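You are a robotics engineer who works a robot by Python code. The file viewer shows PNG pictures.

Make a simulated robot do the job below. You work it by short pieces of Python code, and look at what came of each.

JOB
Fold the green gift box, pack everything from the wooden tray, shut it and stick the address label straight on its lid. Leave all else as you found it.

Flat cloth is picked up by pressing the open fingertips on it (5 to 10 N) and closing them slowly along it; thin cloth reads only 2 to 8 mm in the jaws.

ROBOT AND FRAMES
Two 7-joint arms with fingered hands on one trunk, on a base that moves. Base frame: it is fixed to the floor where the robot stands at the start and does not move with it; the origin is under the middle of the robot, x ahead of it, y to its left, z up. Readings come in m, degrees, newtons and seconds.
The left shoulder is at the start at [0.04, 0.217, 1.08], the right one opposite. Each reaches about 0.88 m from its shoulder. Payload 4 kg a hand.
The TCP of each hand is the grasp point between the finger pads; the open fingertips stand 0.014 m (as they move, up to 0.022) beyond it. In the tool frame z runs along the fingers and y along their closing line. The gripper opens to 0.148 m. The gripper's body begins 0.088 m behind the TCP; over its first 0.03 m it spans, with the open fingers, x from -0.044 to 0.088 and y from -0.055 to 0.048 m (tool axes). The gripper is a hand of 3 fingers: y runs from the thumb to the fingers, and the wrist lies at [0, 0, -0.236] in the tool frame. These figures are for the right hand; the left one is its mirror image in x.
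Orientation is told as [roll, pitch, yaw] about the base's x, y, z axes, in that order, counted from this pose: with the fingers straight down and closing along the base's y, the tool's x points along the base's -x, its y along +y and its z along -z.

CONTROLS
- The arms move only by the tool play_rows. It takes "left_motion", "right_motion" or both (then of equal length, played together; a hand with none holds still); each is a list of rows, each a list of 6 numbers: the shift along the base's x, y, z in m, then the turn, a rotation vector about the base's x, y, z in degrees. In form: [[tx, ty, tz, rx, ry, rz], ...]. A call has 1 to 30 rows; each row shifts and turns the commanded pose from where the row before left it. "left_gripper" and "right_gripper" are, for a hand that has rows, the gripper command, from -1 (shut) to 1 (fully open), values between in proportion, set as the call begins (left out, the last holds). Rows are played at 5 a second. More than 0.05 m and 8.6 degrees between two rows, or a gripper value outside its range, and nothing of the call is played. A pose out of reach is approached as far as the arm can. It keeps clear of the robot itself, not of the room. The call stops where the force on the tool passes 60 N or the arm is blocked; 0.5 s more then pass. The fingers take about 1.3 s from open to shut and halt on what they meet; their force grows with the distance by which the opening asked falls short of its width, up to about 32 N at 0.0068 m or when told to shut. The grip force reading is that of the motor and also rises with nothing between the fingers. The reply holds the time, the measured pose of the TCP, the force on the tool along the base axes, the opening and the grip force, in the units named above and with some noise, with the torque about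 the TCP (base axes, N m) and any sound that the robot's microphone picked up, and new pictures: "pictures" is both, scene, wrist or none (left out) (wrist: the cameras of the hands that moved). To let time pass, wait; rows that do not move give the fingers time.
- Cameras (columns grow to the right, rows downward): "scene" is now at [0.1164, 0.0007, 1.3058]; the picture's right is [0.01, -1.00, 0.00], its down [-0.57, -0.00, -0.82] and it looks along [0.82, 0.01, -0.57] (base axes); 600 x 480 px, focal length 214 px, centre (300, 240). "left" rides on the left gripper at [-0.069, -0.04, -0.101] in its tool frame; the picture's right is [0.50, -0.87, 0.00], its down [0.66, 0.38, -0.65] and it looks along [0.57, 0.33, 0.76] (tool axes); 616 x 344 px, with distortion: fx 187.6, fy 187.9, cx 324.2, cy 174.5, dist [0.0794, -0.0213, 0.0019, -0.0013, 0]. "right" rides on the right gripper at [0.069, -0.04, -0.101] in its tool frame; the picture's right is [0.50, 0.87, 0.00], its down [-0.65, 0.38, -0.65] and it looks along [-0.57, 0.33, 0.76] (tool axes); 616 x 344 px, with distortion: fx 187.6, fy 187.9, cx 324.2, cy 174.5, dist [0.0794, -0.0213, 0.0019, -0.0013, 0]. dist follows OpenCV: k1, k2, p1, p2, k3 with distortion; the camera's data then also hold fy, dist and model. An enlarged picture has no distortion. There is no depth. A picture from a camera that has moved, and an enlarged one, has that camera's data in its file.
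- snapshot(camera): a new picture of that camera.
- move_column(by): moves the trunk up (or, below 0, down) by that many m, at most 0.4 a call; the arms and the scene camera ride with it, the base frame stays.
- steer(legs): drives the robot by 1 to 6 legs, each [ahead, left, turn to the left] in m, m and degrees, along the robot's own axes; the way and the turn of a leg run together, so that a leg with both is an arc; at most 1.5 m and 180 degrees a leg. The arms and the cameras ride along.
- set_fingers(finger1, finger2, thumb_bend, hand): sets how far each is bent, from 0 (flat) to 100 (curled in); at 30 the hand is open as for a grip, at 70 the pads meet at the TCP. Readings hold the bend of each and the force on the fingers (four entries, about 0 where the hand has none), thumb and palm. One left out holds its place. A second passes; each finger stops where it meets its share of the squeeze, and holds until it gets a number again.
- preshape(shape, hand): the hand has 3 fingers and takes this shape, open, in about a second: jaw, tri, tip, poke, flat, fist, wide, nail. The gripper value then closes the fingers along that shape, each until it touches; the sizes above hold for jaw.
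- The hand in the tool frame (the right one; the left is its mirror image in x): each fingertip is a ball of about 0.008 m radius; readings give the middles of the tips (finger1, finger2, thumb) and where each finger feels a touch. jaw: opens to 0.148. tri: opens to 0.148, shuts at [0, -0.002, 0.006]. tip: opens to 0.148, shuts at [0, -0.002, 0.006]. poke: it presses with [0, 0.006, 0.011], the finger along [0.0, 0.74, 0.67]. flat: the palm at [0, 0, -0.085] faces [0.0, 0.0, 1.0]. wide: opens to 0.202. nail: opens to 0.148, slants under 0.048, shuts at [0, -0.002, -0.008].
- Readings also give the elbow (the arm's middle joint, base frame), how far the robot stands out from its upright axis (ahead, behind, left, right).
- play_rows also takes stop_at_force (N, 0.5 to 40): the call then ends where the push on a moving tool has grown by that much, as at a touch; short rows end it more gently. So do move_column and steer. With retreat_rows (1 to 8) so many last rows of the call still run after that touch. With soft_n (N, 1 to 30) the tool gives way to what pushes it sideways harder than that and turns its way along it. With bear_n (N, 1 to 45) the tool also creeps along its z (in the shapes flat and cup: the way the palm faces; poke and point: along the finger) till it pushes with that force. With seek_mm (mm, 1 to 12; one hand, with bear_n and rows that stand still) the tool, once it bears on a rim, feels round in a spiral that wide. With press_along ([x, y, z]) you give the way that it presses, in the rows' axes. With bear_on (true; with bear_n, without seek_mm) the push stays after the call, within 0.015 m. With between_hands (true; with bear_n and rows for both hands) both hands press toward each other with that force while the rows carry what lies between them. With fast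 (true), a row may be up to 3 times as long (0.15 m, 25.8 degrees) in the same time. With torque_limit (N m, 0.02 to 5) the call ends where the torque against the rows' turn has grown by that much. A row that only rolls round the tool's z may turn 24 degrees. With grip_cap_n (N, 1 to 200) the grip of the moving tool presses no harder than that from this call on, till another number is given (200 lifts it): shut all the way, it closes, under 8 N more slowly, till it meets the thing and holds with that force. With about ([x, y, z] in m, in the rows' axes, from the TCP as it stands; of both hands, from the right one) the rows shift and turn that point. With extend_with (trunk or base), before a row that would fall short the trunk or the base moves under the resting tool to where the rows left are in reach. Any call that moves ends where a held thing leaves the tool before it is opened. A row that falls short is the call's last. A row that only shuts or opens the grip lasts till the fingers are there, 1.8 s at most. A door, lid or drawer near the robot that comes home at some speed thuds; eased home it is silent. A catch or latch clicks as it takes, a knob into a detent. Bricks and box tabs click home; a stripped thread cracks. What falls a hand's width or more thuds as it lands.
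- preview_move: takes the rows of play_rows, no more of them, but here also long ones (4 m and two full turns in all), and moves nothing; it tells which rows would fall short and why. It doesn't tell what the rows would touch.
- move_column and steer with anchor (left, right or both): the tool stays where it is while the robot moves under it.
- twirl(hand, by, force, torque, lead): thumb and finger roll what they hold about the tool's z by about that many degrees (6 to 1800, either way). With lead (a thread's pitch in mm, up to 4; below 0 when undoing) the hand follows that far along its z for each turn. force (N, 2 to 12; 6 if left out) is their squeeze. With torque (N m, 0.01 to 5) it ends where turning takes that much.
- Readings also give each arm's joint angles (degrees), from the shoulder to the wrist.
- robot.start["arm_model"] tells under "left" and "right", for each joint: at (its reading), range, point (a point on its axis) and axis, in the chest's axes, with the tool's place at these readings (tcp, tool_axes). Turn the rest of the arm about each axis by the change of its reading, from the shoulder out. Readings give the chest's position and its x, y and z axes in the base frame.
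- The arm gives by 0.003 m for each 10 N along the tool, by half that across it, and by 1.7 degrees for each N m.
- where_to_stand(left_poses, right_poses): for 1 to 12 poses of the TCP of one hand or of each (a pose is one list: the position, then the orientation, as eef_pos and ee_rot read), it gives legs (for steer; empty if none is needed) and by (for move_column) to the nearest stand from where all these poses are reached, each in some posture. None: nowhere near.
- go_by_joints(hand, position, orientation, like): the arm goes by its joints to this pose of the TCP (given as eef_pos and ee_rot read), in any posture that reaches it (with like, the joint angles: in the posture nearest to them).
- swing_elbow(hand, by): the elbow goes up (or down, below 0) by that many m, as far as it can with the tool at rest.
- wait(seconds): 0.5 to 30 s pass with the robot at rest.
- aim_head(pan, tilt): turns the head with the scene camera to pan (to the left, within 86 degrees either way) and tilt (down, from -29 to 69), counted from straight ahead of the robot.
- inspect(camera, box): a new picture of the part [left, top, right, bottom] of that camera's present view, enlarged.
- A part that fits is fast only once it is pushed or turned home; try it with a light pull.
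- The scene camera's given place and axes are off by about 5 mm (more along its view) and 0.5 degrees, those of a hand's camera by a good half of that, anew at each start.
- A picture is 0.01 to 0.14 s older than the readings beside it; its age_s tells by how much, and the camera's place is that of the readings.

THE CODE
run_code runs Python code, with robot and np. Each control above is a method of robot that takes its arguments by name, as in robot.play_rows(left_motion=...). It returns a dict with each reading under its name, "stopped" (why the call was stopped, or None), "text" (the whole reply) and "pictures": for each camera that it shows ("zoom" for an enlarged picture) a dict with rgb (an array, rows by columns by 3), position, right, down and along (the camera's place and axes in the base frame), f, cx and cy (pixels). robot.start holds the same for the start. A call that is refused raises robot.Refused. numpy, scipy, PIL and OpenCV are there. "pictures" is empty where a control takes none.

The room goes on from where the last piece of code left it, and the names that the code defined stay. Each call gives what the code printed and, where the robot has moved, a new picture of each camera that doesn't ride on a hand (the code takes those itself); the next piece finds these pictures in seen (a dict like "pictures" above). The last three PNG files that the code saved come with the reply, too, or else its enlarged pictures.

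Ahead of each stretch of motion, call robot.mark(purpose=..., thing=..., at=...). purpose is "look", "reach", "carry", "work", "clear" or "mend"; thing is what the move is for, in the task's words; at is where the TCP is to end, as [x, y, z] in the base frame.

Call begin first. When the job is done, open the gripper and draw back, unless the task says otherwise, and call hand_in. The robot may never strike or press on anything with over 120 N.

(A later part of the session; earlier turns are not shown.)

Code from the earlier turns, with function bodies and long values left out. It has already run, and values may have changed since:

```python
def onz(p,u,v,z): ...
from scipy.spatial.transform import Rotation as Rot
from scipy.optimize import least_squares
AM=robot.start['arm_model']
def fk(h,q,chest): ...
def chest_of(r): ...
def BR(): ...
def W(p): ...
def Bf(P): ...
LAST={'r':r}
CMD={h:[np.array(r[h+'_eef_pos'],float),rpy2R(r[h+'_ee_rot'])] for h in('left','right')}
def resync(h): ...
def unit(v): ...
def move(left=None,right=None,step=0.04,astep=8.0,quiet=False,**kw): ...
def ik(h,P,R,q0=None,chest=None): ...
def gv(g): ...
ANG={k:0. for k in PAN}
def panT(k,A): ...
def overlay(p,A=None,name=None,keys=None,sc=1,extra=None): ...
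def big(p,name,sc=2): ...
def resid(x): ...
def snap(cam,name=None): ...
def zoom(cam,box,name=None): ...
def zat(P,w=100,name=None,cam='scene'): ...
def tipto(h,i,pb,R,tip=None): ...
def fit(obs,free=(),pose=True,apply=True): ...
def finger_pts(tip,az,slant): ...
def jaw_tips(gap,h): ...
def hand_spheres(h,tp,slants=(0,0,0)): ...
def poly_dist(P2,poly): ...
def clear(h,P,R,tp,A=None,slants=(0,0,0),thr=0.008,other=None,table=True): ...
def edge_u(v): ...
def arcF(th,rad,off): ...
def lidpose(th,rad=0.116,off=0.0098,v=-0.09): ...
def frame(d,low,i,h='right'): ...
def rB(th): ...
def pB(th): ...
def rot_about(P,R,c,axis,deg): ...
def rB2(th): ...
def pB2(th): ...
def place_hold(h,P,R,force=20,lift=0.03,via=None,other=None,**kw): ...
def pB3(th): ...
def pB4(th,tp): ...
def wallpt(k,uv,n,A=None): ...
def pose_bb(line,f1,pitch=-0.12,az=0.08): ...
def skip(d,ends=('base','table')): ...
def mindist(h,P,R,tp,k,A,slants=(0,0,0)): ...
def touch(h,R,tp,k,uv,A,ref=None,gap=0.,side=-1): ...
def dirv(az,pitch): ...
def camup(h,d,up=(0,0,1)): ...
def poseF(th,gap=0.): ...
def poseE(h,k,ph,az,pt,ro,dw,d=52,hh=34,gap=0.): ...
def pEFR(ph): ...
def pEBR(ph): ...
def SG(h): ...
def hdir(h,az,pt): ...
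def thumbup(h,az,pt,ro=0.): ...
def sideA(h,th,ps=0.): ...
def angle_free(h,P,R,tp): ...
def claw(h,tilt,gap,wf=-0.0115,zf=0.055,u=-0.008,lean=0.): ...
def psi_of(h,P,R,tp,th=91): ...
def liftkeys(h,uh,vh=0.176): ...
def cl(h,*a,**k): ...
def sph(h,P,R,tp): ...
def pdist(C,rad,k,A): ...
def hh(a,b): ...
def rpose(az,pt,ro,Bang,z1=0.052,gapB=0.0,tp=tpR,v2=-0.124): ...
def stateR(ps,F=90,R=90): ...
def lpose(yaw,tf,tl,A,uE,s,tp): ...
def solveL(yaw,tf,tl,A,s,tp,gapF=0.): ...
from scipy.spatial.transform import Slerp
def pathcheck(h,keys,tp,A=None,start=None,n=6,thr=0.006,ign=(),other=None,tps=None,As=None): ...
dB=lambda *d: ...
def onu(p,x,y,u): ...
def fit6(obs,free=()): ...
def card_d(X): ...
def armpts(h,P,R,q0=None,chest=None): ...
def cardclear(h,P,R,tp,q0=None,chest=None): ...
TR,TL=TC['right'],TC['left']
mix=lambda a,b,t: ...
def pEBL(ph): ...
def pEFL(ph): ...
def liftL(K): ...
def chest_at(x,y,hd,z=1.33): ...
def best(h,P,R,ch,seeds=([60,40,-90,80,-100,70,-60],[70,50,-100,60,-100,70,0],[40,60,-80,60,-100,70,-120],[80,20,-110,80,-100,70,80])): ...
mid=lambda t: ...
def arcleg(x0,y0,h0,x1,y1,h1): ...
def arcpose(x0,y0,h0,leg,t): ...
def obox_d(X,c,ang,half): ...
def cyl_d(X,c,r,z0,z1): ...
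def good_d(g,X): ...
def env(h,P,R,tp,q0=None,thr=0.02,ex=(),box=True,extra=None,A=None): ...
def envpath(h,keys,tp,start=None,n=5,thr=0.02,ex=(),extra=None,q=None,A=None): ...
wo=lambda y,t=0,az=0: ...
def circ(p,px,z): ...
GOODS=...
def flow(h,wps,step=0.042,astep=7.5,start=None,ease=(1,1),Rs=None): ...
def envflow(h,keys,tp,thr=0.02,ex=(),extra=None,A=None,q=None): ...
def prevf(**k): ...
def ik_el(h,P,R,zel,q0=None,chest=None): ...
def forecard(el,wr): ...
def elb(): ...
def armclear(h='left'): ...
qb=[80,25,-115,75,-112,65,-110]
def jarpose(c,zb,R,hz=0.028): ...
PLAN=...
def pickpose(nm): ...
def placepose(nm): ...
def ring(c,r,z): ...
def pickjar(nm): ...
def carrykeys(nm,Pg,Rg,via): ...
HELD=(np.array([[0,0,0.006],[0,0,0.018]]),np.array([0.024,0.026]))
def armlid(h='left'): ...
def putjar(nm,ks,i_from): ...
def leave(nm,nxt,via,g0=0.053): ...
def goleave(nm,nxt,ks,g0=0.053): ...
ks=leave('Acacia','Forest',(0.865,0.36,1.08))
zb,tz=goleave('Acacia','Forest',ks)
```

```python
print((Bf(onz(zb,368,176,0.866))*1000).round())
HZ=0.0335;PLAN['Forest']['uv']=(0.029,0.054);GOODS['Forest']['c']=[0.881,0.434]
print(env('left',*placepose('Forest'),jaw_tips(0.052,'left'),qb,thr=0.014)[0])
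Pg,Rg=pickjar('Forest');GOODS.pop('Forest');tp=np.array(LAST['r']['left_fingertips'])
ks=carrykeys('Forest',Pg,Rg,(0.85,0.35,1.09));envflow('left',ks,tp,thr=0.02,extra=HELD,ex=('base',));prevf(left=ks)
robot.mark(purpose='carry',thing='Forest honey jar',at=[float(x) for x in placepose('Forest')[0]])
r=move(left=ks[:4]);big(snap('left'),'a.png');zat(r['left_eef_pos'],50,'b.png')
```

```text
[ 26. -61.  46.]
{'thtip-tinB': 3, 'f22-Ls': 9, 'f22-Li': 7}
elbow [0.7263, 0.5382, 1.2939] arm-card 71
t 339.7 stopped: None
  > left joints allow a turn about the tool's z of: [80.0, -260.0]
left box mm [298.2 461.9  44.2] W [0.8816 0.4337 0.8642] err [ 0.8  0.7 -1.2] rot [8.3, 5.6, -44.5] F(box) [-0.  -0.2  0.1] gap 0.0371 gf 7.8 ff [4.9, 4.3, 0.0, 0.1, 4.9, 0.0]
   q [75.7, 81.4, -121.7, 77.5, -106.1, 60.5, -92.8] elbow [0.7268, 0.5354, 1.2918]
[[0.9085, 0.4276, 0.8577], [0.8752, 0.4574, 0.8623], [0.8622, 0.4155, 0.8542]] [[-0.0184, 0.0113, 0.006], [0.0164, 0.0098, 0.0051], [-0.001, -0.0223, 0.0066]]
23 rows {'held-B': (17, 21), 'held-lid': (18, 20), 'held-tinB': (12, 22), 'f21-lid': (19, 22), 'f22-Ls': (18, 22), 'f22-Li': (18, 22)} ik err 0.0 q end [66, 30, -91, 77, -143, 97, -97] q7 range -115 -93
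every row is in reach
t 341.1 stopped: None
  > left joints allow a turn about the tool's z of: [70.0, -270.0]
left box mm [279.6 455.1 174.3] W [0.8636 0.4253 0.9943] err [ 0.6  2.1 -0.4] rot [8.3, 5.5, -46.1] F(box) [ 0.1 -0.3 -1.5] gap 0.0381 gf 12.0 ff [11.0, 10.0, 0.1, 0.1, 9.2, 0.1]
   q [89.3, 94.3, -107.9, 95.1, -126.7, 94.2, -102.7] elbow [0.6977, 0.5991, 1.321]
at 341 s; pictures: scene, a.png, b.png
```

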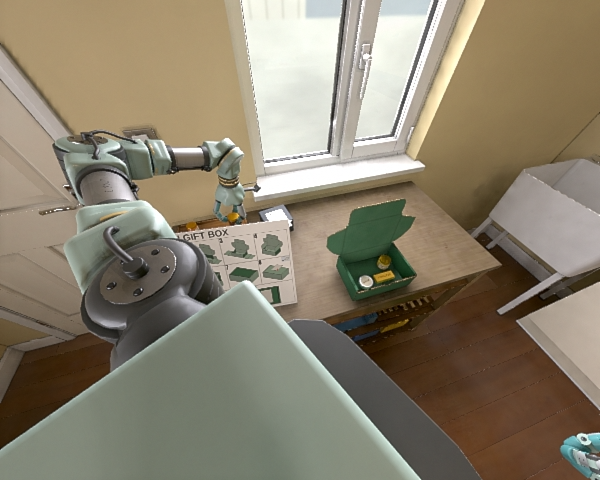

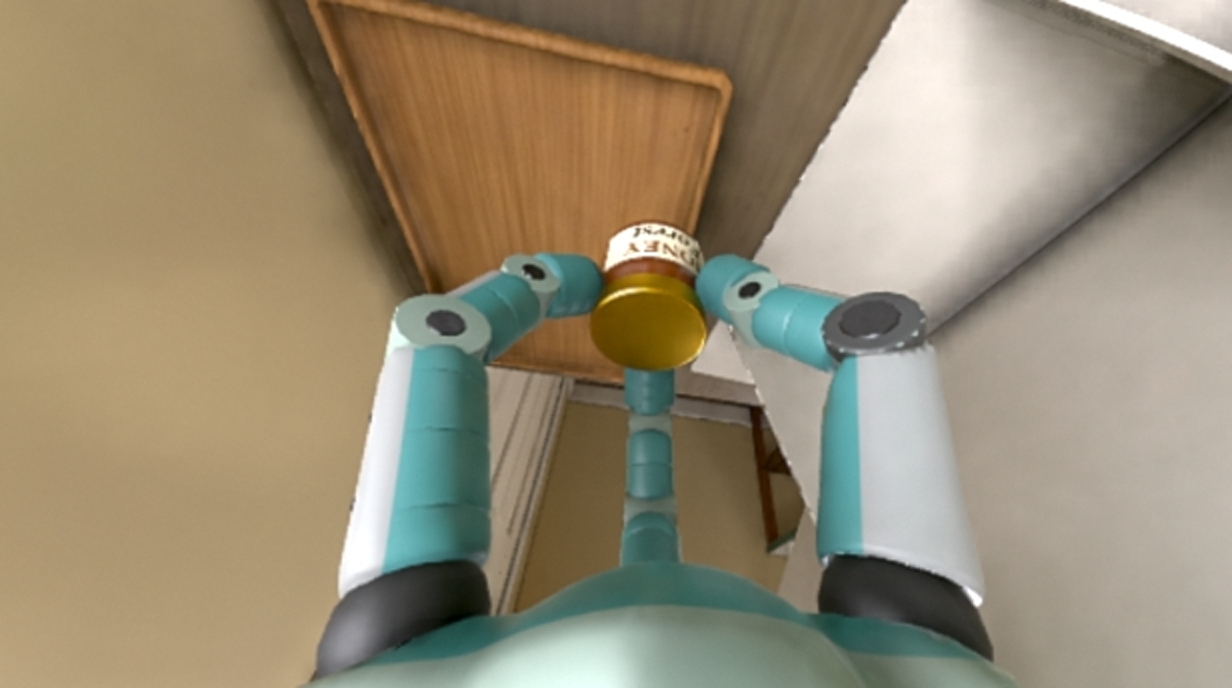

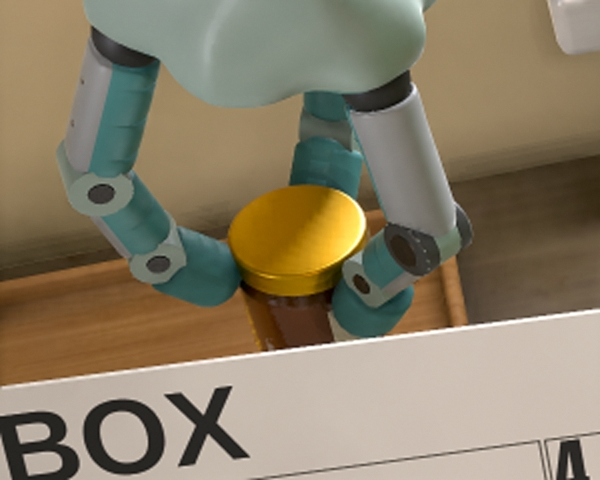

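```python
def putjar(nm,ks,i_from,cmin=75):
    Pp,Rp=placepose(nm);i0=[i for i,k in enumerate(ks) if k[0][1]<0.05 and k[0][2]<0.99][0]
    r=move(left=ks[i_from:i0+1],quiet=True);c=armclear();armlid();assert not r['stopped']
    if c<cmin: r=robot.swing_elbow(hand='left',by=0.1);LAST['r']=r;armclear()
    resync('left');r=move(left=flow('left',[(Pp+[-0.002,0,0.06],Rp),(Pp+[0,0,0.010],Rp)],step=0.035,ease=(0,1)));armclear();armlid();assert not r['stopped']
    resync('left');r=move(left=[(Pp+[0,0,-0.006],Rp,3)],stop_at_force=2.5)
    big(snap('left'),'a.png');zat(W([0,0,0.04]),100,'b.png')
putjar('Forest',ks,4)
HZ=0.0325
ks=leave('Forest','Linden',(0.90,0.45,1.07))
```

```text
elbow [0.6948, 0.2472, 1.2448] arm-card 94
forearm-lid 65
t 346.8 stopped: None
  > left joints allow a turn about the tool's z of: [90.0, -280.0]
left box mm [26.1 51.7 52.4] W [0.6448 0.0021 0.8724] err [-1.9 -1.9  0.5] rot [8.0, 5.9, -86.8] F(box) [-1.1  0.1 -0.2] gap 0.0382 gf 11.7 ff [12.1, 9.5, 0.0, 0.0, 8.0, 0.0]
   q [66.5, 30.8, -91.1, 78.2, -143.0, 98.1, -96.4] elbow [0.6761, 0.2431, 1.1951]
elbow [0.6761, 0.2431, 1.1951] arm-card 53
forearm-lid 26
t 348.1 stopped: stopped in row 3 (left hand): the force on the tool changed by as much as was asked; the commanded pose now lies on the row's line, as far along as the tool got
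  > left joints allow a turn about the tool's z of: [90.0, -280.0]
  > stopped in row 3 (left hand): the force on the tool changed by as much as was asked; the commanded pose now lies on the row's line, as far along as the tool got
left box mm [26.5 53.  42.7] W [0.6451 0.0034 0.8627] err [0. 0. 0.] rot [8.5, 5.6, -86.8] F(box) [0.7 0.2 0.3] gap 0.0382 gf 12.2 ff [13.1, 9.2, 0.0, 0.0, 9.1, 0.0]
   q [65.6, 30.2, -91.5, 77.1, -143.5, 96.7, -95.9] elbow [0.6704, 0.2419, 1.1888]
5 rows {'thtip-tinB': (4, 0), 'f23-ForestB': (3, 0), 'f22-Ls': (9, 0), 'f22-Li': (8, 0), 'thtip-ForestB': (5, 1)} ik err 0.0 q end [79, 36, -92, 94, -140, 112, -94] q7 range -96 -94
23 rows {'f13-Linden': (8, 22)} ik err 0.0 q end [47, 76, -133, 28, -20, 46, -154] q7 range -154 -87
every row is in reach
at 348 s; pictures: scene, a.png, b.png
```

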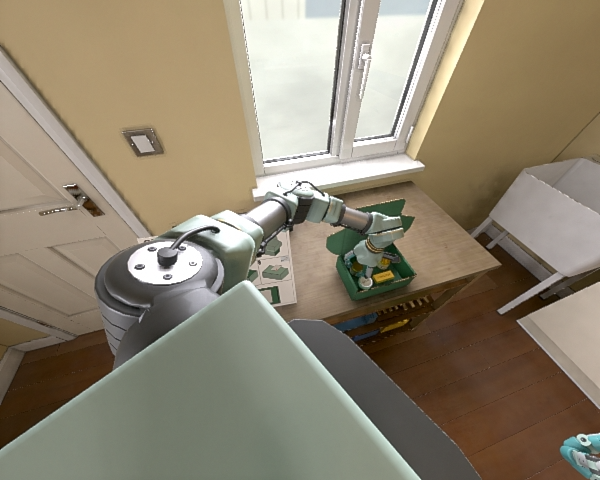

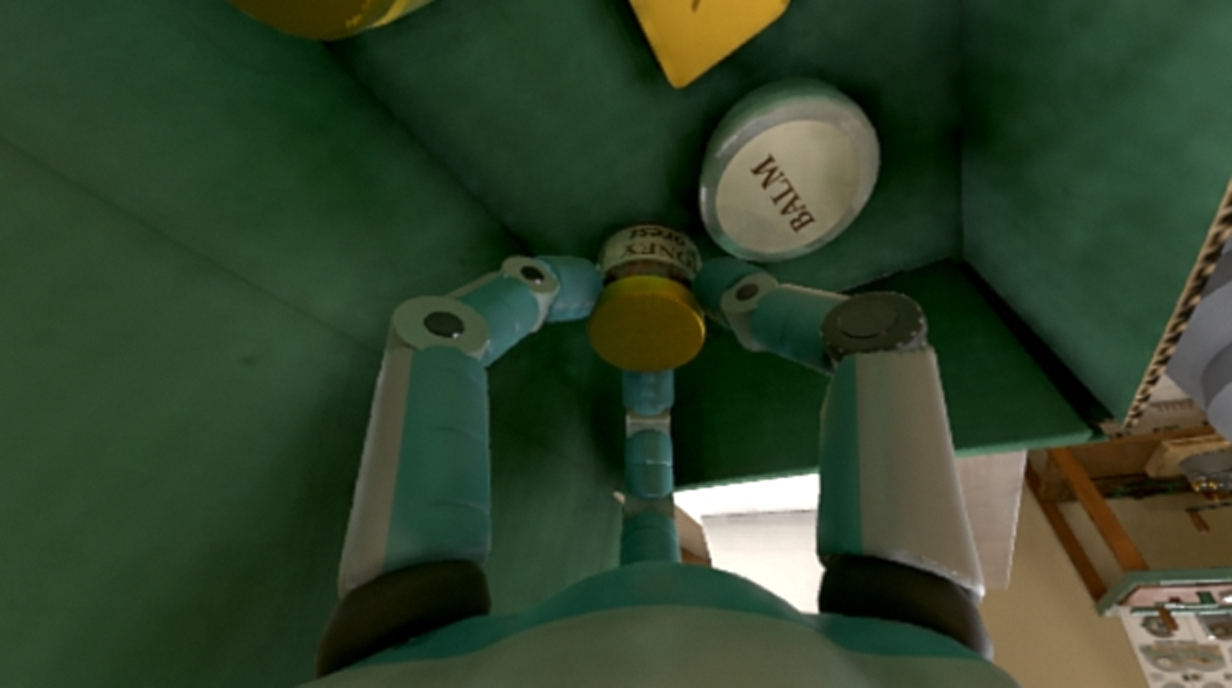

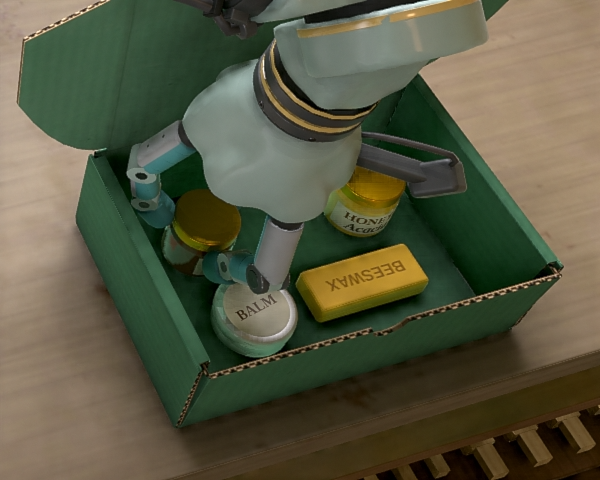

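```python
zb,tz=goleave('Forest','Linden',ks)
```

```text
t 355.5 stopped: None
  > left joints allow a turn about the tool's z of: [40.0, -300.0]
left box mm [425.4 646.4 127.3] W [0.9928 0.6282 0.9473] err [ 2.9  0.7 -2. ] rot [10.7, -6.9, -36.3] F(box) [ 0.9 -0.8  0.1] gap 0.0633 gf 0.2 ff [0.0, 0.0, 0.0, 0.1, 0.0, 0.0]
   q [99.0, 94.5, -139.8, 48.4, -83.4, 57.1, -131.1] elbow [0.692, 0.6076, 1.3049]
elbow [0.692, 0.6076, 1.3049] arm-card 123
at 356 s; pictures: scene, a.png, b.png
```

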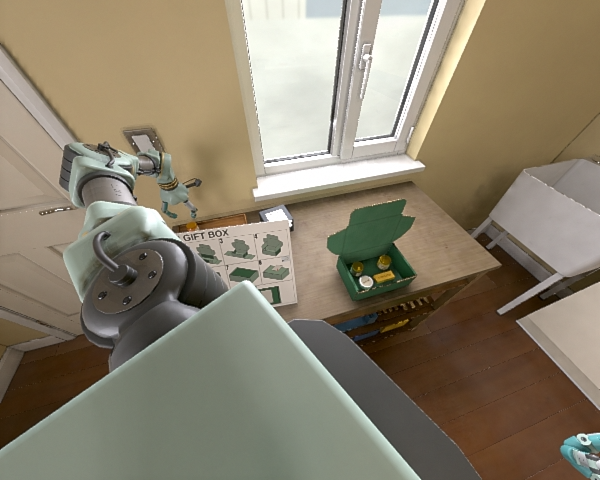

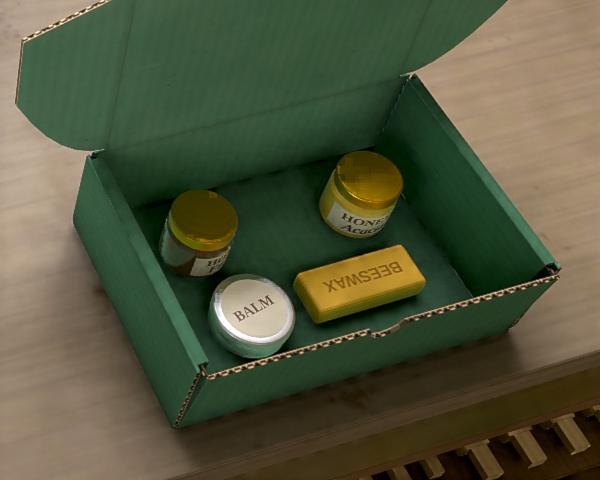

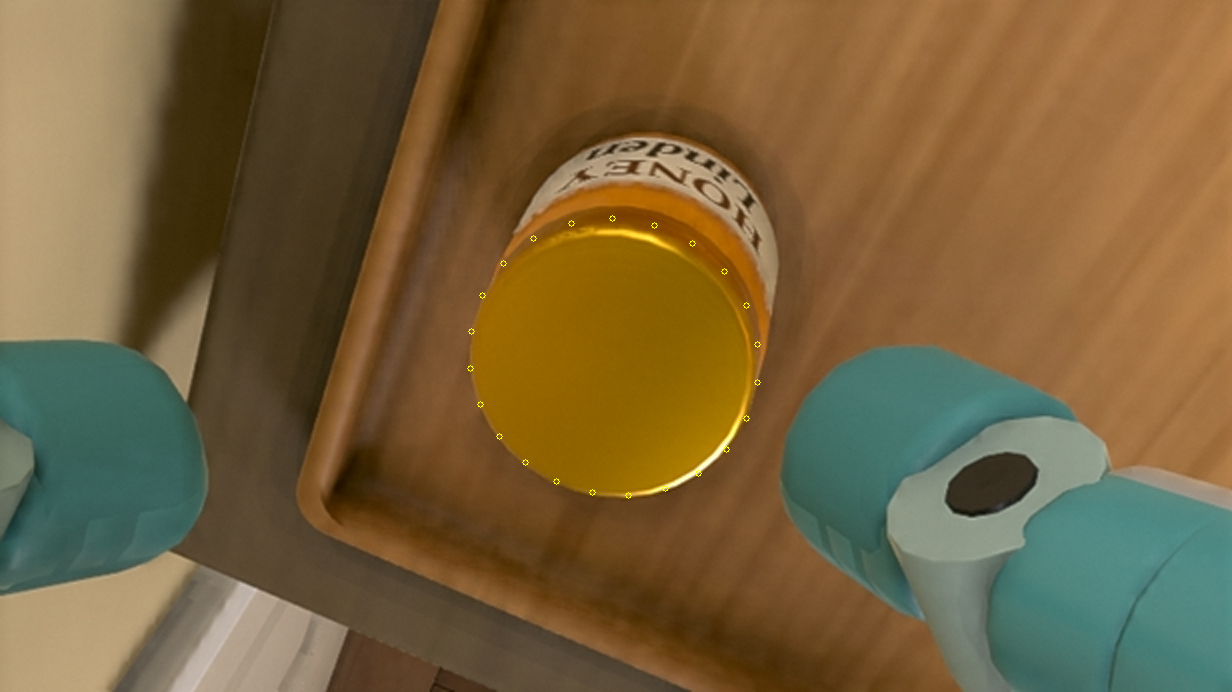

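```python
a=onz(zb,368,177,0.866);b=onz(zb,202,215,0.866);print(Bf(a)*1000,Bf(b)*1000)
GOODS['AcaciaB']['c']=list(a[:2]);GOODS['ForestB']['c']=list(b[:2]);GOODS['Linden']['c']=[0.9912,0.6325]
PLAN['Linden'].update(uv=(0.034,-0.004),by=-93)
print(env('left',*placepose('Linden'),jaw_tips(0.05,'left'),qb,thr=0.014)[0])
Pg,Rg=pickjar('Linden');GOODS.pop('Linden');tp=np.array(LAST['r']['left_fingertips'])
ks=carrykeys('Linden',Pg,Rg,(0.89,0.44,1.08));envflow('left',ks,tp,thr=0.02,extra=HELD,ex=('base',));prevf(left=ks)
robot.mark(purpose='carry',thing='Linden honey jar',at=[float(x) for x in placepose('Linden')[0]])
r=move(left=ks[:4]);big(snap('left'),'a.png');zat(r['left_eef_pos'],50,'b.png')
```

```text
[ 26.0664 -60.9367  46.    ] [29.6646 52.6793 46.    ]
{'thtip-barB': 6, 'f1tip-AcaciaB': 5, 'f23-ForestB': 4, 'f21-B': 11, 'f21-lid': 9}
elbow [0.7189, 0.5444, 1.2625] arm-card 81
t 359.2 stopped: None
  > left joints allow a turn about the tool's z of: [20.0, -320.0]
left box mm [421.6 648.7  45.5] W [0.9889 0.6302 0.8655] err [-1.  -1.8  1.2] rot [11.3, -6.8, -36.6] F(box) [-0.4 -0.2 -0.2] gap 0.0395 gf 8.1 ff [7.4, 6.5, 0.0, 0.1, 7.0, 0.0]
   q [54.3, 77.6, -140.4, 33.4, -18.6, 42.1, -152.8] elbow [0.7185, 0.5407, 1.254]
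[[1.0169, 0.6285, 0.8656], [0.9795, 0.653, 0.8601], [0.9739, 0.6085, 0.8545]] [[-0.0184, 0.0106, 0.0036], [0.0156, 0.0089, 0.0063], [0.0003, -0.0216, 0.0061]]
28 rows {'held-lid': (13, 25), 'held-AcaciaB': (9, 26), 'held-ForestB': (11, 26), 'held-B': (12, 26), 'f21-lid': (13, 27), 'thtip-barB': (18, 27), 'f1tip-AcaciaB': (9, 27), 'f23-ForestB': (10, 27)} ik err 0.0 q end [56, 28, -72, 76, -161, 96, -101] q7 range -149 -93
every row is in reach
t 360.8 stopped: None
  > left joints allow a turn about the tool's z of: [50.0, -290.0]
left box mm [402.8 639.6 170.3] W [0.9709 0.6195 0.9903] err [ 2.3 -1.8  1.1] rot [11.2, -7.1, -37.9] F(box) [ 0.4 -0.4 -0.5] gap 0.0393 gf 12.3 ff [9.5, 9.9, 0.0, 0.0, 9.9, 0.0]
   q [77.3, 102.6, -108.0, 64.3, -99.8, 63.1, -122.8] elbow [0.666, 0.6452, 1.3318]
at 361 s; pictures: scene, a.png, b.png
```

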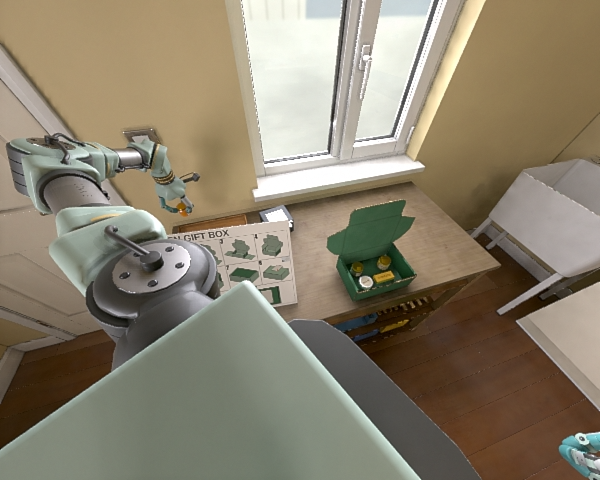

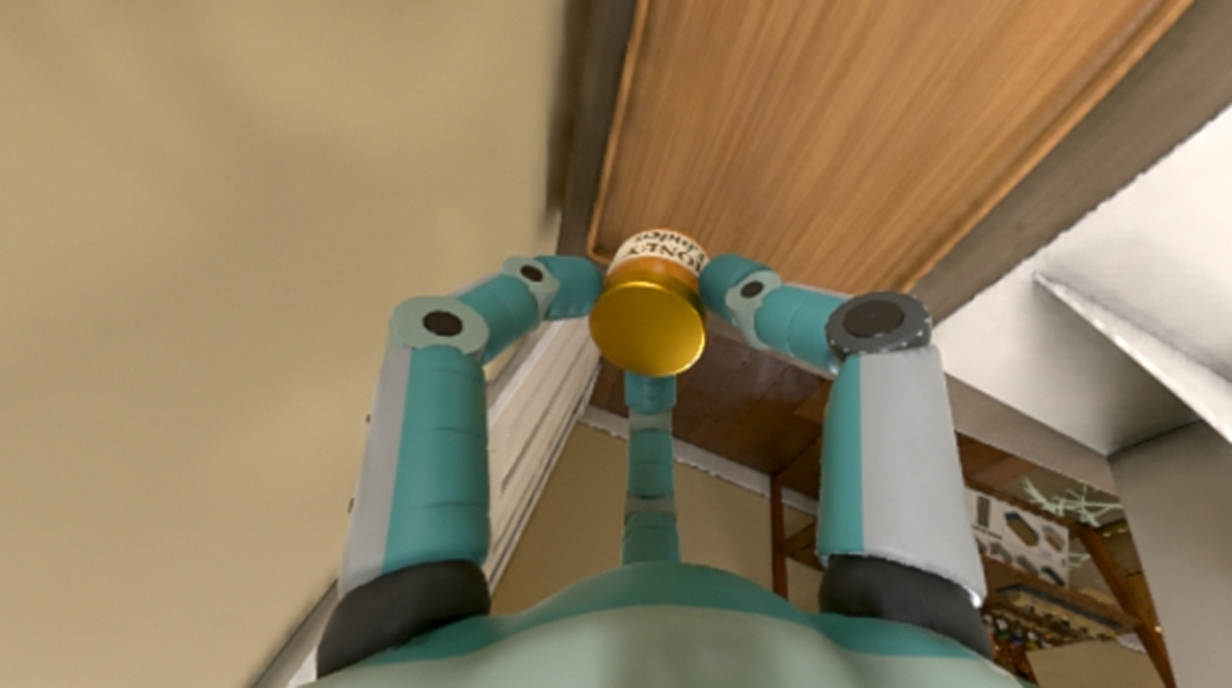

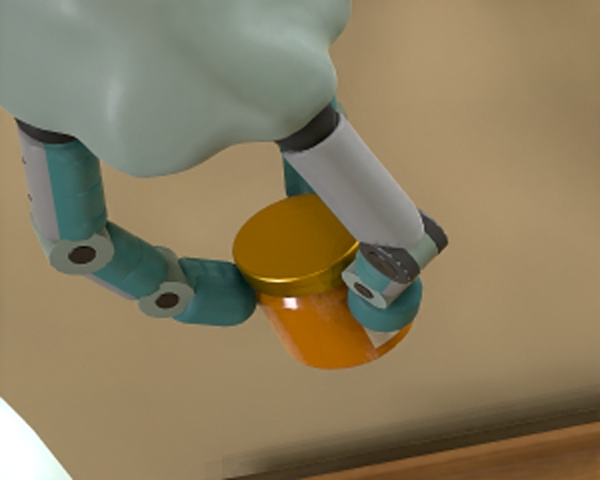

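```python
putjar('Linden',ks,4,cmin=80)
```

```text
elbow [0.6908, 0.2427, 1.229] arm-card 79
forearm-lid 64
elbow [0.6828, 0.2043, 1.3284] arm-card 178
t 369.1 stopped: None
  > left joints allow a turn about the tool's z of: [100.0, -270.0]
left box mm [32.5 -2.  52.7] W [ 0.6557 -0.0509  0.8727] err [-0.5  1.2  1.9] rot [11.3, -6.8, -88.8] F(box) [-0.8 -0.  -0.1] gap 0.0379 gf 11.4 ff [9.0, 9.7, 0.1, 0.0, 10.9, 0.0]
   q [83.7, 25.2, -124.3, 78.2, -121.4, 61.2, -70.8] elbow [0.666, 0.1918, 1.2745]
elbow [0.666, 0.1918, 1.2745] arm-card 135
forearm-lid 37
t 370.6 stopped: stopped in row 3 (left hand): the force on the tool changed by as much as was asked; the commanded pose now lies on the row's line, as far along as the tool got
  > left joints allow a turn about the tool's z of: [100.0, -270.0]
  > stopped in row 3 (left hand): the force on the tool changed by as much as was asked; the commanded pose now lies on the row's line, as far along as the tool got
left box mm [31.3 -3.8 40.8] W [ 0.6547 -0.0528  0.8608] err [0. 0. 0.] rot [10.8, -6.8, -89.2] F(box) [1.  0.8 0.1] gap 0.038 gf 11.6 ff [8.7, 11.3, 0.1, 0.0, 11.4, 0.0]
   q [82.0, 24.6, -123.9, 75.9, -120.8, 59.9, -72.0] elbow [0.6676, 0.193, 1.2634]
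at 371 s; pictures: scene, a.png, b.png
```

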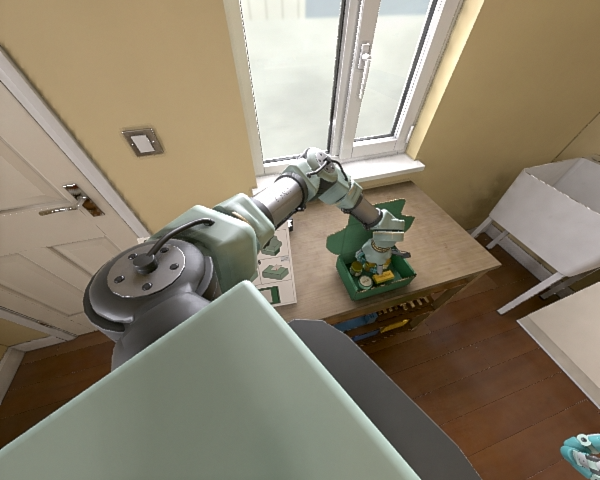

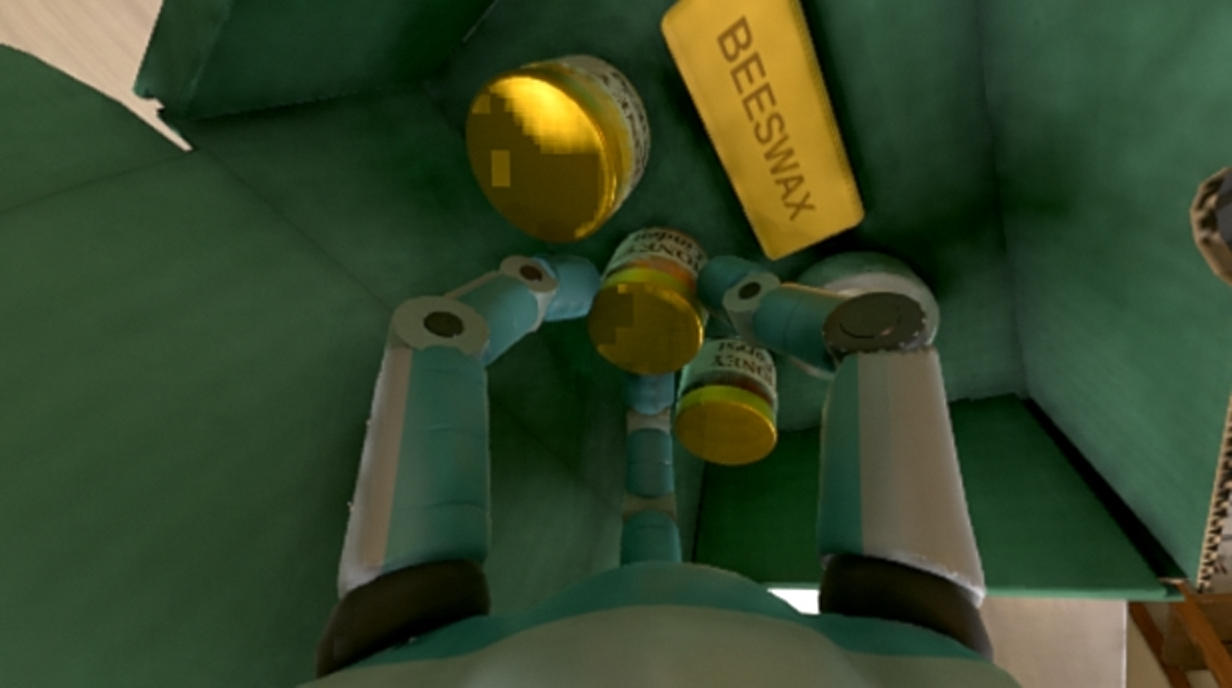

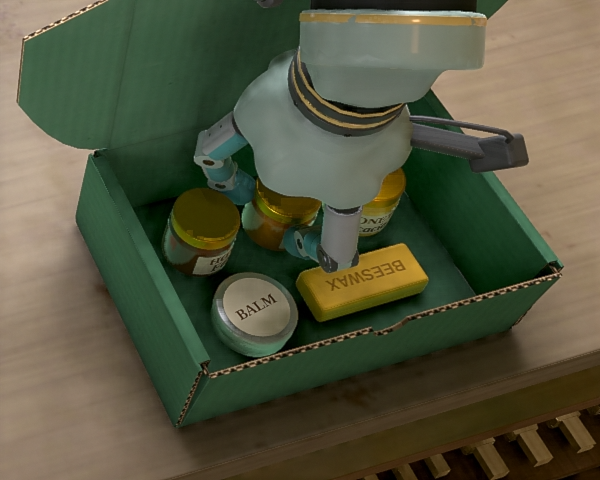

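```python
def pframe(k,A):
    R,t=panT(k,{**ANG,**A});return R,t
def lidA(al,pL=None,pR=None,th=None):
    A={'lid':180-al-ANG['B']}
    if pL is not None: A['flL']=pL
    if pR is not None: A['flR']=pR
    if th is not None: A['tuck']=th
    return A
def pinchL(al,ph,be=30,r=104,d=41):
    A=lidA(al,ph);Rk,t=pframe('flL',A);rh,dh,nh=Rk[:,0],Rk[:,1],Rk[:,2];b=np.radians(be)
    z=-(np.cos(b)*rh+np.sin(b)*dh);y=-nh;x=np.cross(y,z);R=BR()@np.array([x,y,z]).T
    c=wallpt('flL',(146.5+r,102+d),-1.0,A);return W(c)-R@np.array([0,-0.0015,0.004]),R,A
tpR=jaw_tips(0.081,'right')
def rsweep(al,ph,az,pt,ro,r=80,d=50,off=0.):
    A=lidA(al,None,ph);R=thumbup('right',az,pt,ro);c=wallpt('flR',(146.5+r,-102-d),-10.8-off,A);return W(c)-R@tpR[1],R,A
def chk(h,P,R,tp,A,ch,q0,thr=0.008):
    q,e,pts=ik(h,P,R,q0,ch);p,Rq,_=fk(h,q,ch);er=np.degrees(Rot.from_matrix(Rq@R.T).magnitude())
    n,C,rad=sph(h,P,R,tp);cc=int(1000*min((card_d(C)-rad).min(),card_d(pts[5])[0]-0.06))
    print((Bf(P+tp@R.T)*1000).round().astype(int).tolist() if h=='right' else (Bf(P)*1000).round(),clear(h,P,R,tp,A,thr=thr),'card',cc if h=='left' else '','q',q.round().astype(int).tolist(),round(e*1000+er));return q
xy=W([-0.51,0,0])[:2];chC=chest_at(xy[0],xy[1],4.8,1.26);print(xy)
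q=[100,40,-125,80,-100,80,-100]
for al,ph in[(94.6,1),(94,45),(92,92),(70,92),(50,92)]:
    P,R,A=pinchL(al,ph);print('L',al,ph,end=' ');q=chk('left',P,R,TL,A,chC,q)
q=[70,45,-90,70,-60,70,-110]
for al,ph,az,pt,ro in[(92,1,75,-35,10),(92,45,75,-35,10),(92,75,75,-35,10),(88,92,75,-35,10),(70,92,75,-35,0),(50,92,75,-35,-10),(50,92,75,-35,20)]:
    P,R,A=rsweep(al,ph,az,pt,ro);print('R',al,ph,ro,end=' ');q=chk('right',P,R,tpR,A,chC,q,0.012)
```

```text
[ 0.115  -0.0944]
L 94.6 1 [ 85. 145. 181.] {'f12-flL': -6, 'f13-flL': -6, 'f1tip-flL': -6, 'f22-flL': -6, 'f23-flL': -5, 'f2tip-flL': -5, 'th2-flL': -5, 'th3-flL': -6, 'thtip-flL': -6} card 36 q [85, 33, -91, 68, -90, 84, -172] 5
L 94 45 [ 53. 134. 184.] {'f12-flL': -6, 'f13-flL': -6, 'f1tip-flL': -6, 'f22-flL': -6, 'f23-flL': -5, 'f2tip-flL': -5, 'th2-flL': -5, 'th3-flL': -6, 'thtip-flL': -6} card 106 q [77, 42, -80, 101, -125, 78, -98] 0
L 92 92 [ 35. 103. 183.] {'f12-flL': -6, 'f13-flL': -6, 'f1tip-flL': -6, 'f22-flL': -6, 'f23-flL': -5, 'f2tip-flL': -5, 'th2-flL': -5, 'th3-flL': -6, 'thtip-flL': -6} card 170 q [79, 29, -85, 111, -162, 109, -42] 0
L 70 92 [ -3. 103. 161.] {'f12-flL': -6, 'f13-flL': -6, 'f1tip-flL': -6, 'f22-flL': -6, 'f23-flL': -5, 'f2tip-flL': -5, 'th2-flL': -5, 'th3-flL': -6, 'thtip-flL': -6} card 182 q [115, 2, -147, 126, -164, 78, 37] 14
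L 50 92 [-28. 103. 129.] {'f12-flL': -6, 'f13-flL': -6, 'f1tip-flL': -6, 'f22-flL': -6, 'f23-flL': -5, 'f2tip-flL': -5, 'th2-flL': -5, 'th3-flL': -6, 'thtip-flL': -6} card 186 q [108, -13, -147, 123, -164, 104, 41] 55
R 92 1 10 [[165, -182, 142], [87, -152, 154], [149, -131, 207]] {'f22-flR': -4, 'f23-flR': -3, 'f2tip-flR': 0} card  q [76, 39, -89, 61, -57, 61, -85] 0
R 92 45 10 [[127, -174, 143], [49, -145, 155], [111, -123, 208]] {'f22-flR': 8, 'f23-flR': 3, 'f2tip-flR': 0} card  q [76, 45, -91, 75, -58, 53, -76] 0
R 92 75 10 [[109, -155, 144], [31, -125, 156], [93, -104, 209]] {'th2-lid': 11, 'th3-lid': 4, 'thtip-lid': 4, 'th3-tuck': 8, 'thtip-tuck': 7, 'f23-flR': 5, 'f2tip-flR': 0, 'th3-flR': 5, 'thtip-flR': 5} card  q [76, 46, -92, 82, -60, 47, -69] 0
R 88 92 10 [[99, -141, 141], [21, -111, 153], [83, -89, 205]] {'th2-lid': -1, 'th3-lid': 0, 'thtip-lid': 2, 'th2-tuck': 2, 'th3-tuck': 1, 'thtip-tuck': 8, 'f23-flR': 6, 'f2tip-flR': 0, 'th2-flR': 2, 'th3-flR': 2, 'thtip-flR': 9} card  q [76, 46, -93, 85, -61, 44, -65] 0
R 70 92 0 [[81, -133, 132], [0, -111, 132], [51, -82, 192]] {'th2-lid': 7, 'th3-lid': 7, 'thtip-lid': 8, 'th2-tuck': 10, 'f23-flR': 6, 'f2tip-flR': 0, 'th2-flR': 9, 'th3-flR': 11} card  q [74, 48, -93, 91, -64, 39, -71] 0
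R 50 92 -10 [[66, -124, 115], [-16, -111, 103], [24, -75, 168]] {'thtip-lid': 11, 'f23-flR': 6, 'f2tip-flR': 0} card  q [70, 49, -93, 94, -66, 36, -78] 0
R 50 92 20 [[56, -147, 80], [-16, -111, 103], [54, -98, 148]] {'f23-flR': 6, 'f2tip-flR': 0} card  q [70, 48, -95, 90, -58, 36, -58] 0
at 371 s; pictures: none, as the robot has not moved
```

```python
def ik2(h,P,R,q0,chest,w=0.6):
    lo,hi=np.array(AM[h]['range']).T;q0=np.array(q0,float)
    def f(q):
        p,Rq,_=fk(h,q,chest);m=np.maximum(0,1-np.minimum(q-lo,hi-q)/30)
        return np.r_[(p-P)*300,Rot.from_matrix(Rq@R.T).as_rotvec()*60,(q-q0)*0.004,w*m**2]
    s=least_squares(f,np.clip(q0,lo+1e-3,hi-1e-3),bounds=(lo,hi));p,Rq,pts=fk(h,s.x,chest)
    return s.x,np.linalg.norm(p-P)*1000+np.degrees(Rot.from_matrix(Rq@R.T).magnitude()),pts
def pinchL(al,ph,be=20,r=103,d=43,thumb_in=True):
    A=lidA(al,ph);Rk,t=pframe('flL',A);rh,dh,nh=Rk[:,0],Rk[:,1],Rk[:,2];b=np.radians(be)
    z=-(np.cos(b)*rh+np.sin(b)*dh);y=-nh if thumb_in else nh;x=np.cross(y,z);R=BR()@np.array([x,y,z]).T
    c=wallpt('flL',(146.5+r,102+d),-1.0,A);return W(c)-R@np.array([0,-0.0015,0.004]),R,A
seq=[(94.6,1),(94,20),(94,45),(93,70),(92,92),(82,92),(70,92),(60,92),(50,92)]
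for d,vv,zc in[(0.51,0,1.325),(0.55,0,1.26),(0.55,0,1.325),(0.52,-0.08,1.30),(0.55,0.08,1.28)]:
    xy=W([-d,vv,0])[:2];ch=chest_at(xy[0],xy[1],4.8,zc)
    for ti,be,q in((True,22,[100,40,-125,80,-100,80,-130]),(False,12,[100,40,-125,80,-100,80,40])):
        out=[]
        for al,ph in seq:
            P,R,A=pinchL(al,ph,be,thumb_in=ti);q,e,pts=ik2('left',P,R,q,ch);lo,hi=np.array(AM['left']['range']).T;out.append((int(np.minimum(q-lo,hi-q).min()),int(e)))
        print(d,vv,zc,ti,out,q.round().astype(int).tolist())
    P,R,A=rsweep(92,1,75,-35,10);print('   right',ik2('right',P,R,[70,45,-90,70,-60,70,-110],ch)[0].round())
for ti,be in((True,22),(False,12)):
    for al,ph in[(94.6,1),(92,92),(50,92)]:
        P,R,A=pinchL(al,ph,be,thumb_in=ti);n,C,rad=sph('left',P,R,jaw_tips(0.004,'left'));print(ti,al,ph,{k:v for k,v in clear('left',P,R,jaw_tips(0.004,'left'),A,thr=0.02).items() if not k.endswith('flL')},int(1000*(card_d(C)-rad).min()))
```

```text
0.51 0 1.325 True [(0, 2), (33, 0), (46, 0), (26, 0), (21, 0), (12, 0), (0, 9), (0, 30), (0, 50)] [99, -7, -147, 115, -164, 94, 35]
0.51 0 1.325 False [(34, 0), (34, 0), (35, 0), (36, 0), (29, 0), (18, 0), (0, 1), (0, 24), (0, 47)] [87, 23, -120, 115, -164, 86, 172]
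   right [ 69.  35. -88.  52. -55.  62. -93.]
0.55 0 1.26 True [(0, 13), (23, 0), (48, 0), (38, 0), (28, 0), (19, 0), (0, 0), (0, 17), (0, 37)] [108, -4, -147, 118, -164, 88, 35]
0.55 0 1.26 False [(34, 0), (35, 0), (36, 0), (36, 0), (36, 0), (23, 0), (8, 0), (0, 10), (0, 33)] [94, 25, -118, 117, -164, 87, 172]
   right [ 77.  29. -89.  40. -57.  73. -95.]
0.55 0 1.325 True [(0, 14), (23, 0), (47, 0), (33, 0), (24, 0), (16, 0), (0, 4), (0, 24), (0, 44)] [98, -4, -147, 109, -164, 87, 32]
0.55 0 1.325 False [(35, 0), (35, 0), (35, 0), (35, 0), (36, 0), (22, 0), (2, 0), (0, 17), (0, 40)] [87, 23, -120, 109, -164, 81, 172]
   right [  71.   22.  -88.   23.  -56.   79. -108.]
0.52 -0.08 1.3 True [(0, 15), (19, 0), (46, 0), (35, 0), (24, 0), (13, 0), (0, 13), (0, 35), (0, 58)] [104, 9, -147, 120, -164, 85, 28]
0.52 -0.08 1.3 False [(33, 0), (33, 0), (34, 0), (35, 0), (36, 0), (24, 0), (1, 0), (0, 19), (0, 43)] [92, 39, -123, 121, -164, 75, 172]
   right [ 73.  29. -90.  57. -57.  53. -80.]
0.55 0.08 1.28 True [(0, 5), (31, 0), (46, 0), (34, 0), (26, 0), (19, 0), (6, 0), (0, 7), (0, 25)] [103, -15, -147, 110, -164, 91, 38]
0.55 0.08 1.28 False [(30, 0), (36, 0), (36, 0), (35, 0), (31, 0), (21, 0), (6, 0), (0, 10), (0, 33)] [90, 10, -117, 107, -164, 94, 172]
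   right [  75.   24.  -90.   12.  -59.   95. -119.]
True 94.6 1 {} 48
True 92 92 {'cam-tuck': 10} 164
True 50 92 {'cam-tuck': 10} 183
False 94.6 1 {} 24
False 92 92 {'f21-lid': 15, 'f22-lid': 18, 'f21-tuck': 13, 'f22-tuck': 17, 'body-tuck': 16} 157
False 50 92 {'f21-lid': 15, 'f22-lid': 18, 'f21-tuck': 13, 'f22-tuck': 17, 'body-tuck': 16} 180
at 371 s; pictures: none, as the robot has not moved
```

```python
def twotip(tp,i,j,pi,pj,dwant):
    """tip i exactly at box point pi, tip j on the line to pj, tool z as near dwant as can be"""
    a=unit(tp[j]-tp[i]);z=unit(np.array([0,0,1.])-a*a[2]);Mt=np.array([a,z,np.cross(a,z)]).T
    b=unit(pj-pi);d=unit(dwant-b*(b@dwant));Mw=np.array([b,d,np.cross(b,d)]).T
    R=BR()@Mw@Mt.T;return W(pi)-R@tp[i],R
def slide_r(fp,fixed,s,r0):
    from scipy.optimize import brentq
    return brentq(lambda r:np.linalg.norm(fp(r)-fixed)-s,*r0)
gLs=0.0764;tpLs=jaw_tips(gLs,'left');sL=np.linalg.norm(tpLs[0]-tpLs[1])
def Lsw(al,ph,off=0.,soff=0.,az=-78,vs=86):
    A=lidA(al,ph);S=wallpt('lid',(146.5+148,vs),8.7+soff,A);d=np.interp(ph,[0,90],[45,50])
    fp=lambda r:wallpt('flL',(146.5+r,102+d),-11-off,A);r=slide_r(fp,S,sL,(40,146))
    P,R=twotip(tpLs,1,0,fp(r),S,dirv(az,-35));return P,R,A,r
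gRs=0.084;tpRs=jaw_tips(gRs,'right');sR=np.linalg.norm(tpRs[0]-tpRs[1])
def Rco(al,d=52,rf=76,n=-11,az=75,vt=-84,pt=-35):
    A=lidA(al,None,92);f=wallpt('flR',(146.5+rf,-102-d),n,A);fp=lambda r:wallpt('lid',(146.5+r,vt),-11.3,A);r=slide_r(fp,f,sR,(rf-0.01,200))
    P,R=twotip(tpRs,1,2,f,fp(r),dirv(az,pt));return P,R,A,r
xy=W([-0.49,0,0])[:2];chC=chest_at(xy[0],xy[1],4.8,1.30)
def chk(h,P,R,tp,A,ch,q0,thr=0.008):
    q,e,pts=ik2(h,P,R,q0,ch);n,C,rad=sph(h,P,R,tp);cc=int(1000*min((card_d(C)-rad).min(),card_d(pts[5])[0]-0.06))
    d=R[:,2]@BR();print((Bf(P+tp@R.T)*1000).round().astype(int).tolist(),'az',round(np.degrees(np.arctan2(d[1],d[0]))),'pt',round(np.degrees(np.arcsin(d[2]))),clear(h,P,R,tp,A,thr=thr),'card %d'%cc if h=='left' else '','q',q.round().astype(int).tolist(),round(e));return q
q=[80,50,-100,80,-80,60,-120]
for al,ph in[(94.6,1),(94,25),(94,50),(93,72),(92,92),(70,92),(48,92)]:
    P,R,A,r=Lsw(al,ph,soff=0 if al>90 else 5);print('L',al,ph,round(r),end=' ');q=chk('left',P,R,tpLs,A,chC,q)
q=[70,45,-90,70,-60,70,-110]
for al in(92,70,48):
    P,R,A,r=Rco(al);print('R',al,round(r),end=' ');q=chk('right',P,R,tpRs,A,chC,q)
for d,rf,n in[(66,86,-11),(73,92,-8),(73,92,0)]:
    P,R,A,r=Rco(48,d,rf,n,vt=-86);print('Rhook',round(r),end=' ');q=chk('right',P,R,tpRs,A,chC,q)
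```

```text
L 94.6 1 100 [[77, 86, 223], [92, 147, 173], [19, 117, 178]] az -71 pt -47 {'f13-lid': 6, 'f1tip-lid': 1, 'f12-tuck': 5, 'f13-tuck': 2, 'f1tip-tuck': 0, 'f22-flL': -6, 'f23-flL': -4, 'f2tip-flL': 0} card 69 q [78, 47, -93, 96, -89, 47, -161] 0
L 94 25 98 [[76, 86, 223], [71, 149, 173], [5, 107, 192]] az -75 pt -51 {'f13-lid': 6, 'f1tip-lid': 1, 'f11-tuck': 6, 'f12-tuck': 4, 'f13-tuck': 1, 'f1tip-tuck': 0, 'f22-flL': 1, 'f23-flL': 1, 'f2tip-flL': 0} card 80 q [82, 45, -96, 96, -90, 52, -146] 0
L 94 50 94 [[76, 86, 223], [51, 141, 170], [-2, 93, 206]] az -81 pt -48 {'f13-lid': 5, 'f1tip-lid': 1, 'f11-tuck': 7, 'f12-tuck': 2, 'f13-tuck': 1, 'f1tip-tuck': 0, 'f23-flL': 3, 'f2tip-flL': 0} card 86 q [80, 46, -93, 95, -83, 54, -138] 0
L 93 72 89 [[73, 86, 223], [36, 128, 166], [-6, 80, 214]] az -80 pt -40 {'f13-lid': 5, 'f1tip-lid': 1, 'f12-tuck': 4, 'f13-tuck': 1, 'f1tip-tuck': 0, 'f23-flL': 5, 'f2tip-flL': 0} card 92 q [74, 48, -89, 96, -77, 48, -132] 0
L 92 92 85 [[71, 86, 223], [27, 111, 161], [-7, 68, 219]] az -75 pt -30 {'f13-lid': 4, 'f1tip-lid': 1, 'f12-tuck': 6, 'f13-tuck': 2, 'f1tip-tuck': 0, 'f23-flL': 6, 'f2tip-flL': 0} card 97 q [65, 51, -84, 100, -71, 36, -127] 0
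L 70 92 82 [[11, 86, 209], [-1, 111, 134], [-62, 81, 176]] az -77 pt -20 {'f13-lid': 7, 'f1tip-lid': 6, 'f13-tuck': 6, 'f1tip-tuck': 5, 'f23-flL': 7, 'f2tip-flL': 0} card 98 q [30, 47, -45, 102, -82, 50, -163] 0
L 48 92 82 [[-35, 86, 175], [-18, 111, 101], [-94, 96, 122]] az -83 pt -17 {'f12-lid': 7, 'f13-lid': 6, 'f1tip-lid': 6, 'f12-tuck': 5, 'f13-tuck': 3, 'f1tip-tuck': 5, 'f23-flL': 7, 'f2tip-flL': 0} card 84 q [27, 49, -49, 108, -90, 46, -172] 26
R 92 128 [[105, -139, 137], [25, -111, 152], [90, -84, 202]] az 79 pt -38 {'th2-lid': -4, 'th3-lid': -2, 'thtip-lid': 1, 'th2-tuck': -3, 'th3-tuck': 1, 'f23-flR': 6, 'f2tip-flR': 0, 'th2-flR': 0, 'th3-flR': 2}  q [74, 44, -95, 83, -62, 45, -67] 0
R 70 128 [[82, -132, 139], [-1, -111, 128], [41, -84, 199]] az 72 pt -29 {'th2-lid': -2, 'th3-lid': -1, 'thtip-lid': 1, 'th2-tuck': 0, 'th3-tuck': 2, 'f23-flR': 6, 'f2tip-flR': 0, 'th2-flR': 0, 'th3-flR': 3}  q [61, 50, -85, 94, -60, 32, -85] 0
R 48 128 [[62, -119, 133], [-16, -111, 96], [-3, -84, 177]] az 74 pt -20 {'th2-lid': 1, 'th3-lid': 1, 'thtip-lid': 1, 'th2-tuck': 4, 'th3-tuck': 5, 'f23-flR': 7, 'f2tip-flR': 0, 'th2-flR': 3, 'th3-flR': 4}  q [44, 49, -69, 91, -54, 38, -122] 0
Rhook 115 [[50, -131, 109], [-33, -111, 94], [5, -86, 168]] az 71 pt -26 {'th2-lid': 2, 'th3-lid': 1, 'thtip-lid': 1, 'f23-flR': 6, 'f2tip-flR': 0, 'th2-flR': 4, 'th3-flR': 4}  q [51, 52, -81, 97, -56, 27, -95] 0
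Traceback (most recent call last):
  File "code164", line 29, in <module>
    P,R,A,r=Rco(48,d,rf,n,vt=-86);print('Rhook',round(r),end=' ');q=chk('right',P,R,tpRs,A,chC,q)
            ~~~^^^^^^^^^^^^^^^^^^
  File "code164", line 16, in Rco
    A=lidA(al,None,92);f=wallpt('flR',(146.5+rf,-102-d),n,A);fp=lambda r:wallpt('lid',(146.5+r,vt),-11.3,A);r=slide_r(fp,f,sR,(rf-0.01,200))
                                                                                                              ~~~~~~~^^^^^^^^^^^^^^^^^^^^^^^
  File "code164", line 8, in slide_r
    return brentq(lambda r:np.linalg.norm(fp(r)-fixed)-s,*r0)
ValueError: f(a) and f(b) must have different signs
at 371 s; pictures: none, as the robot has not moved
```

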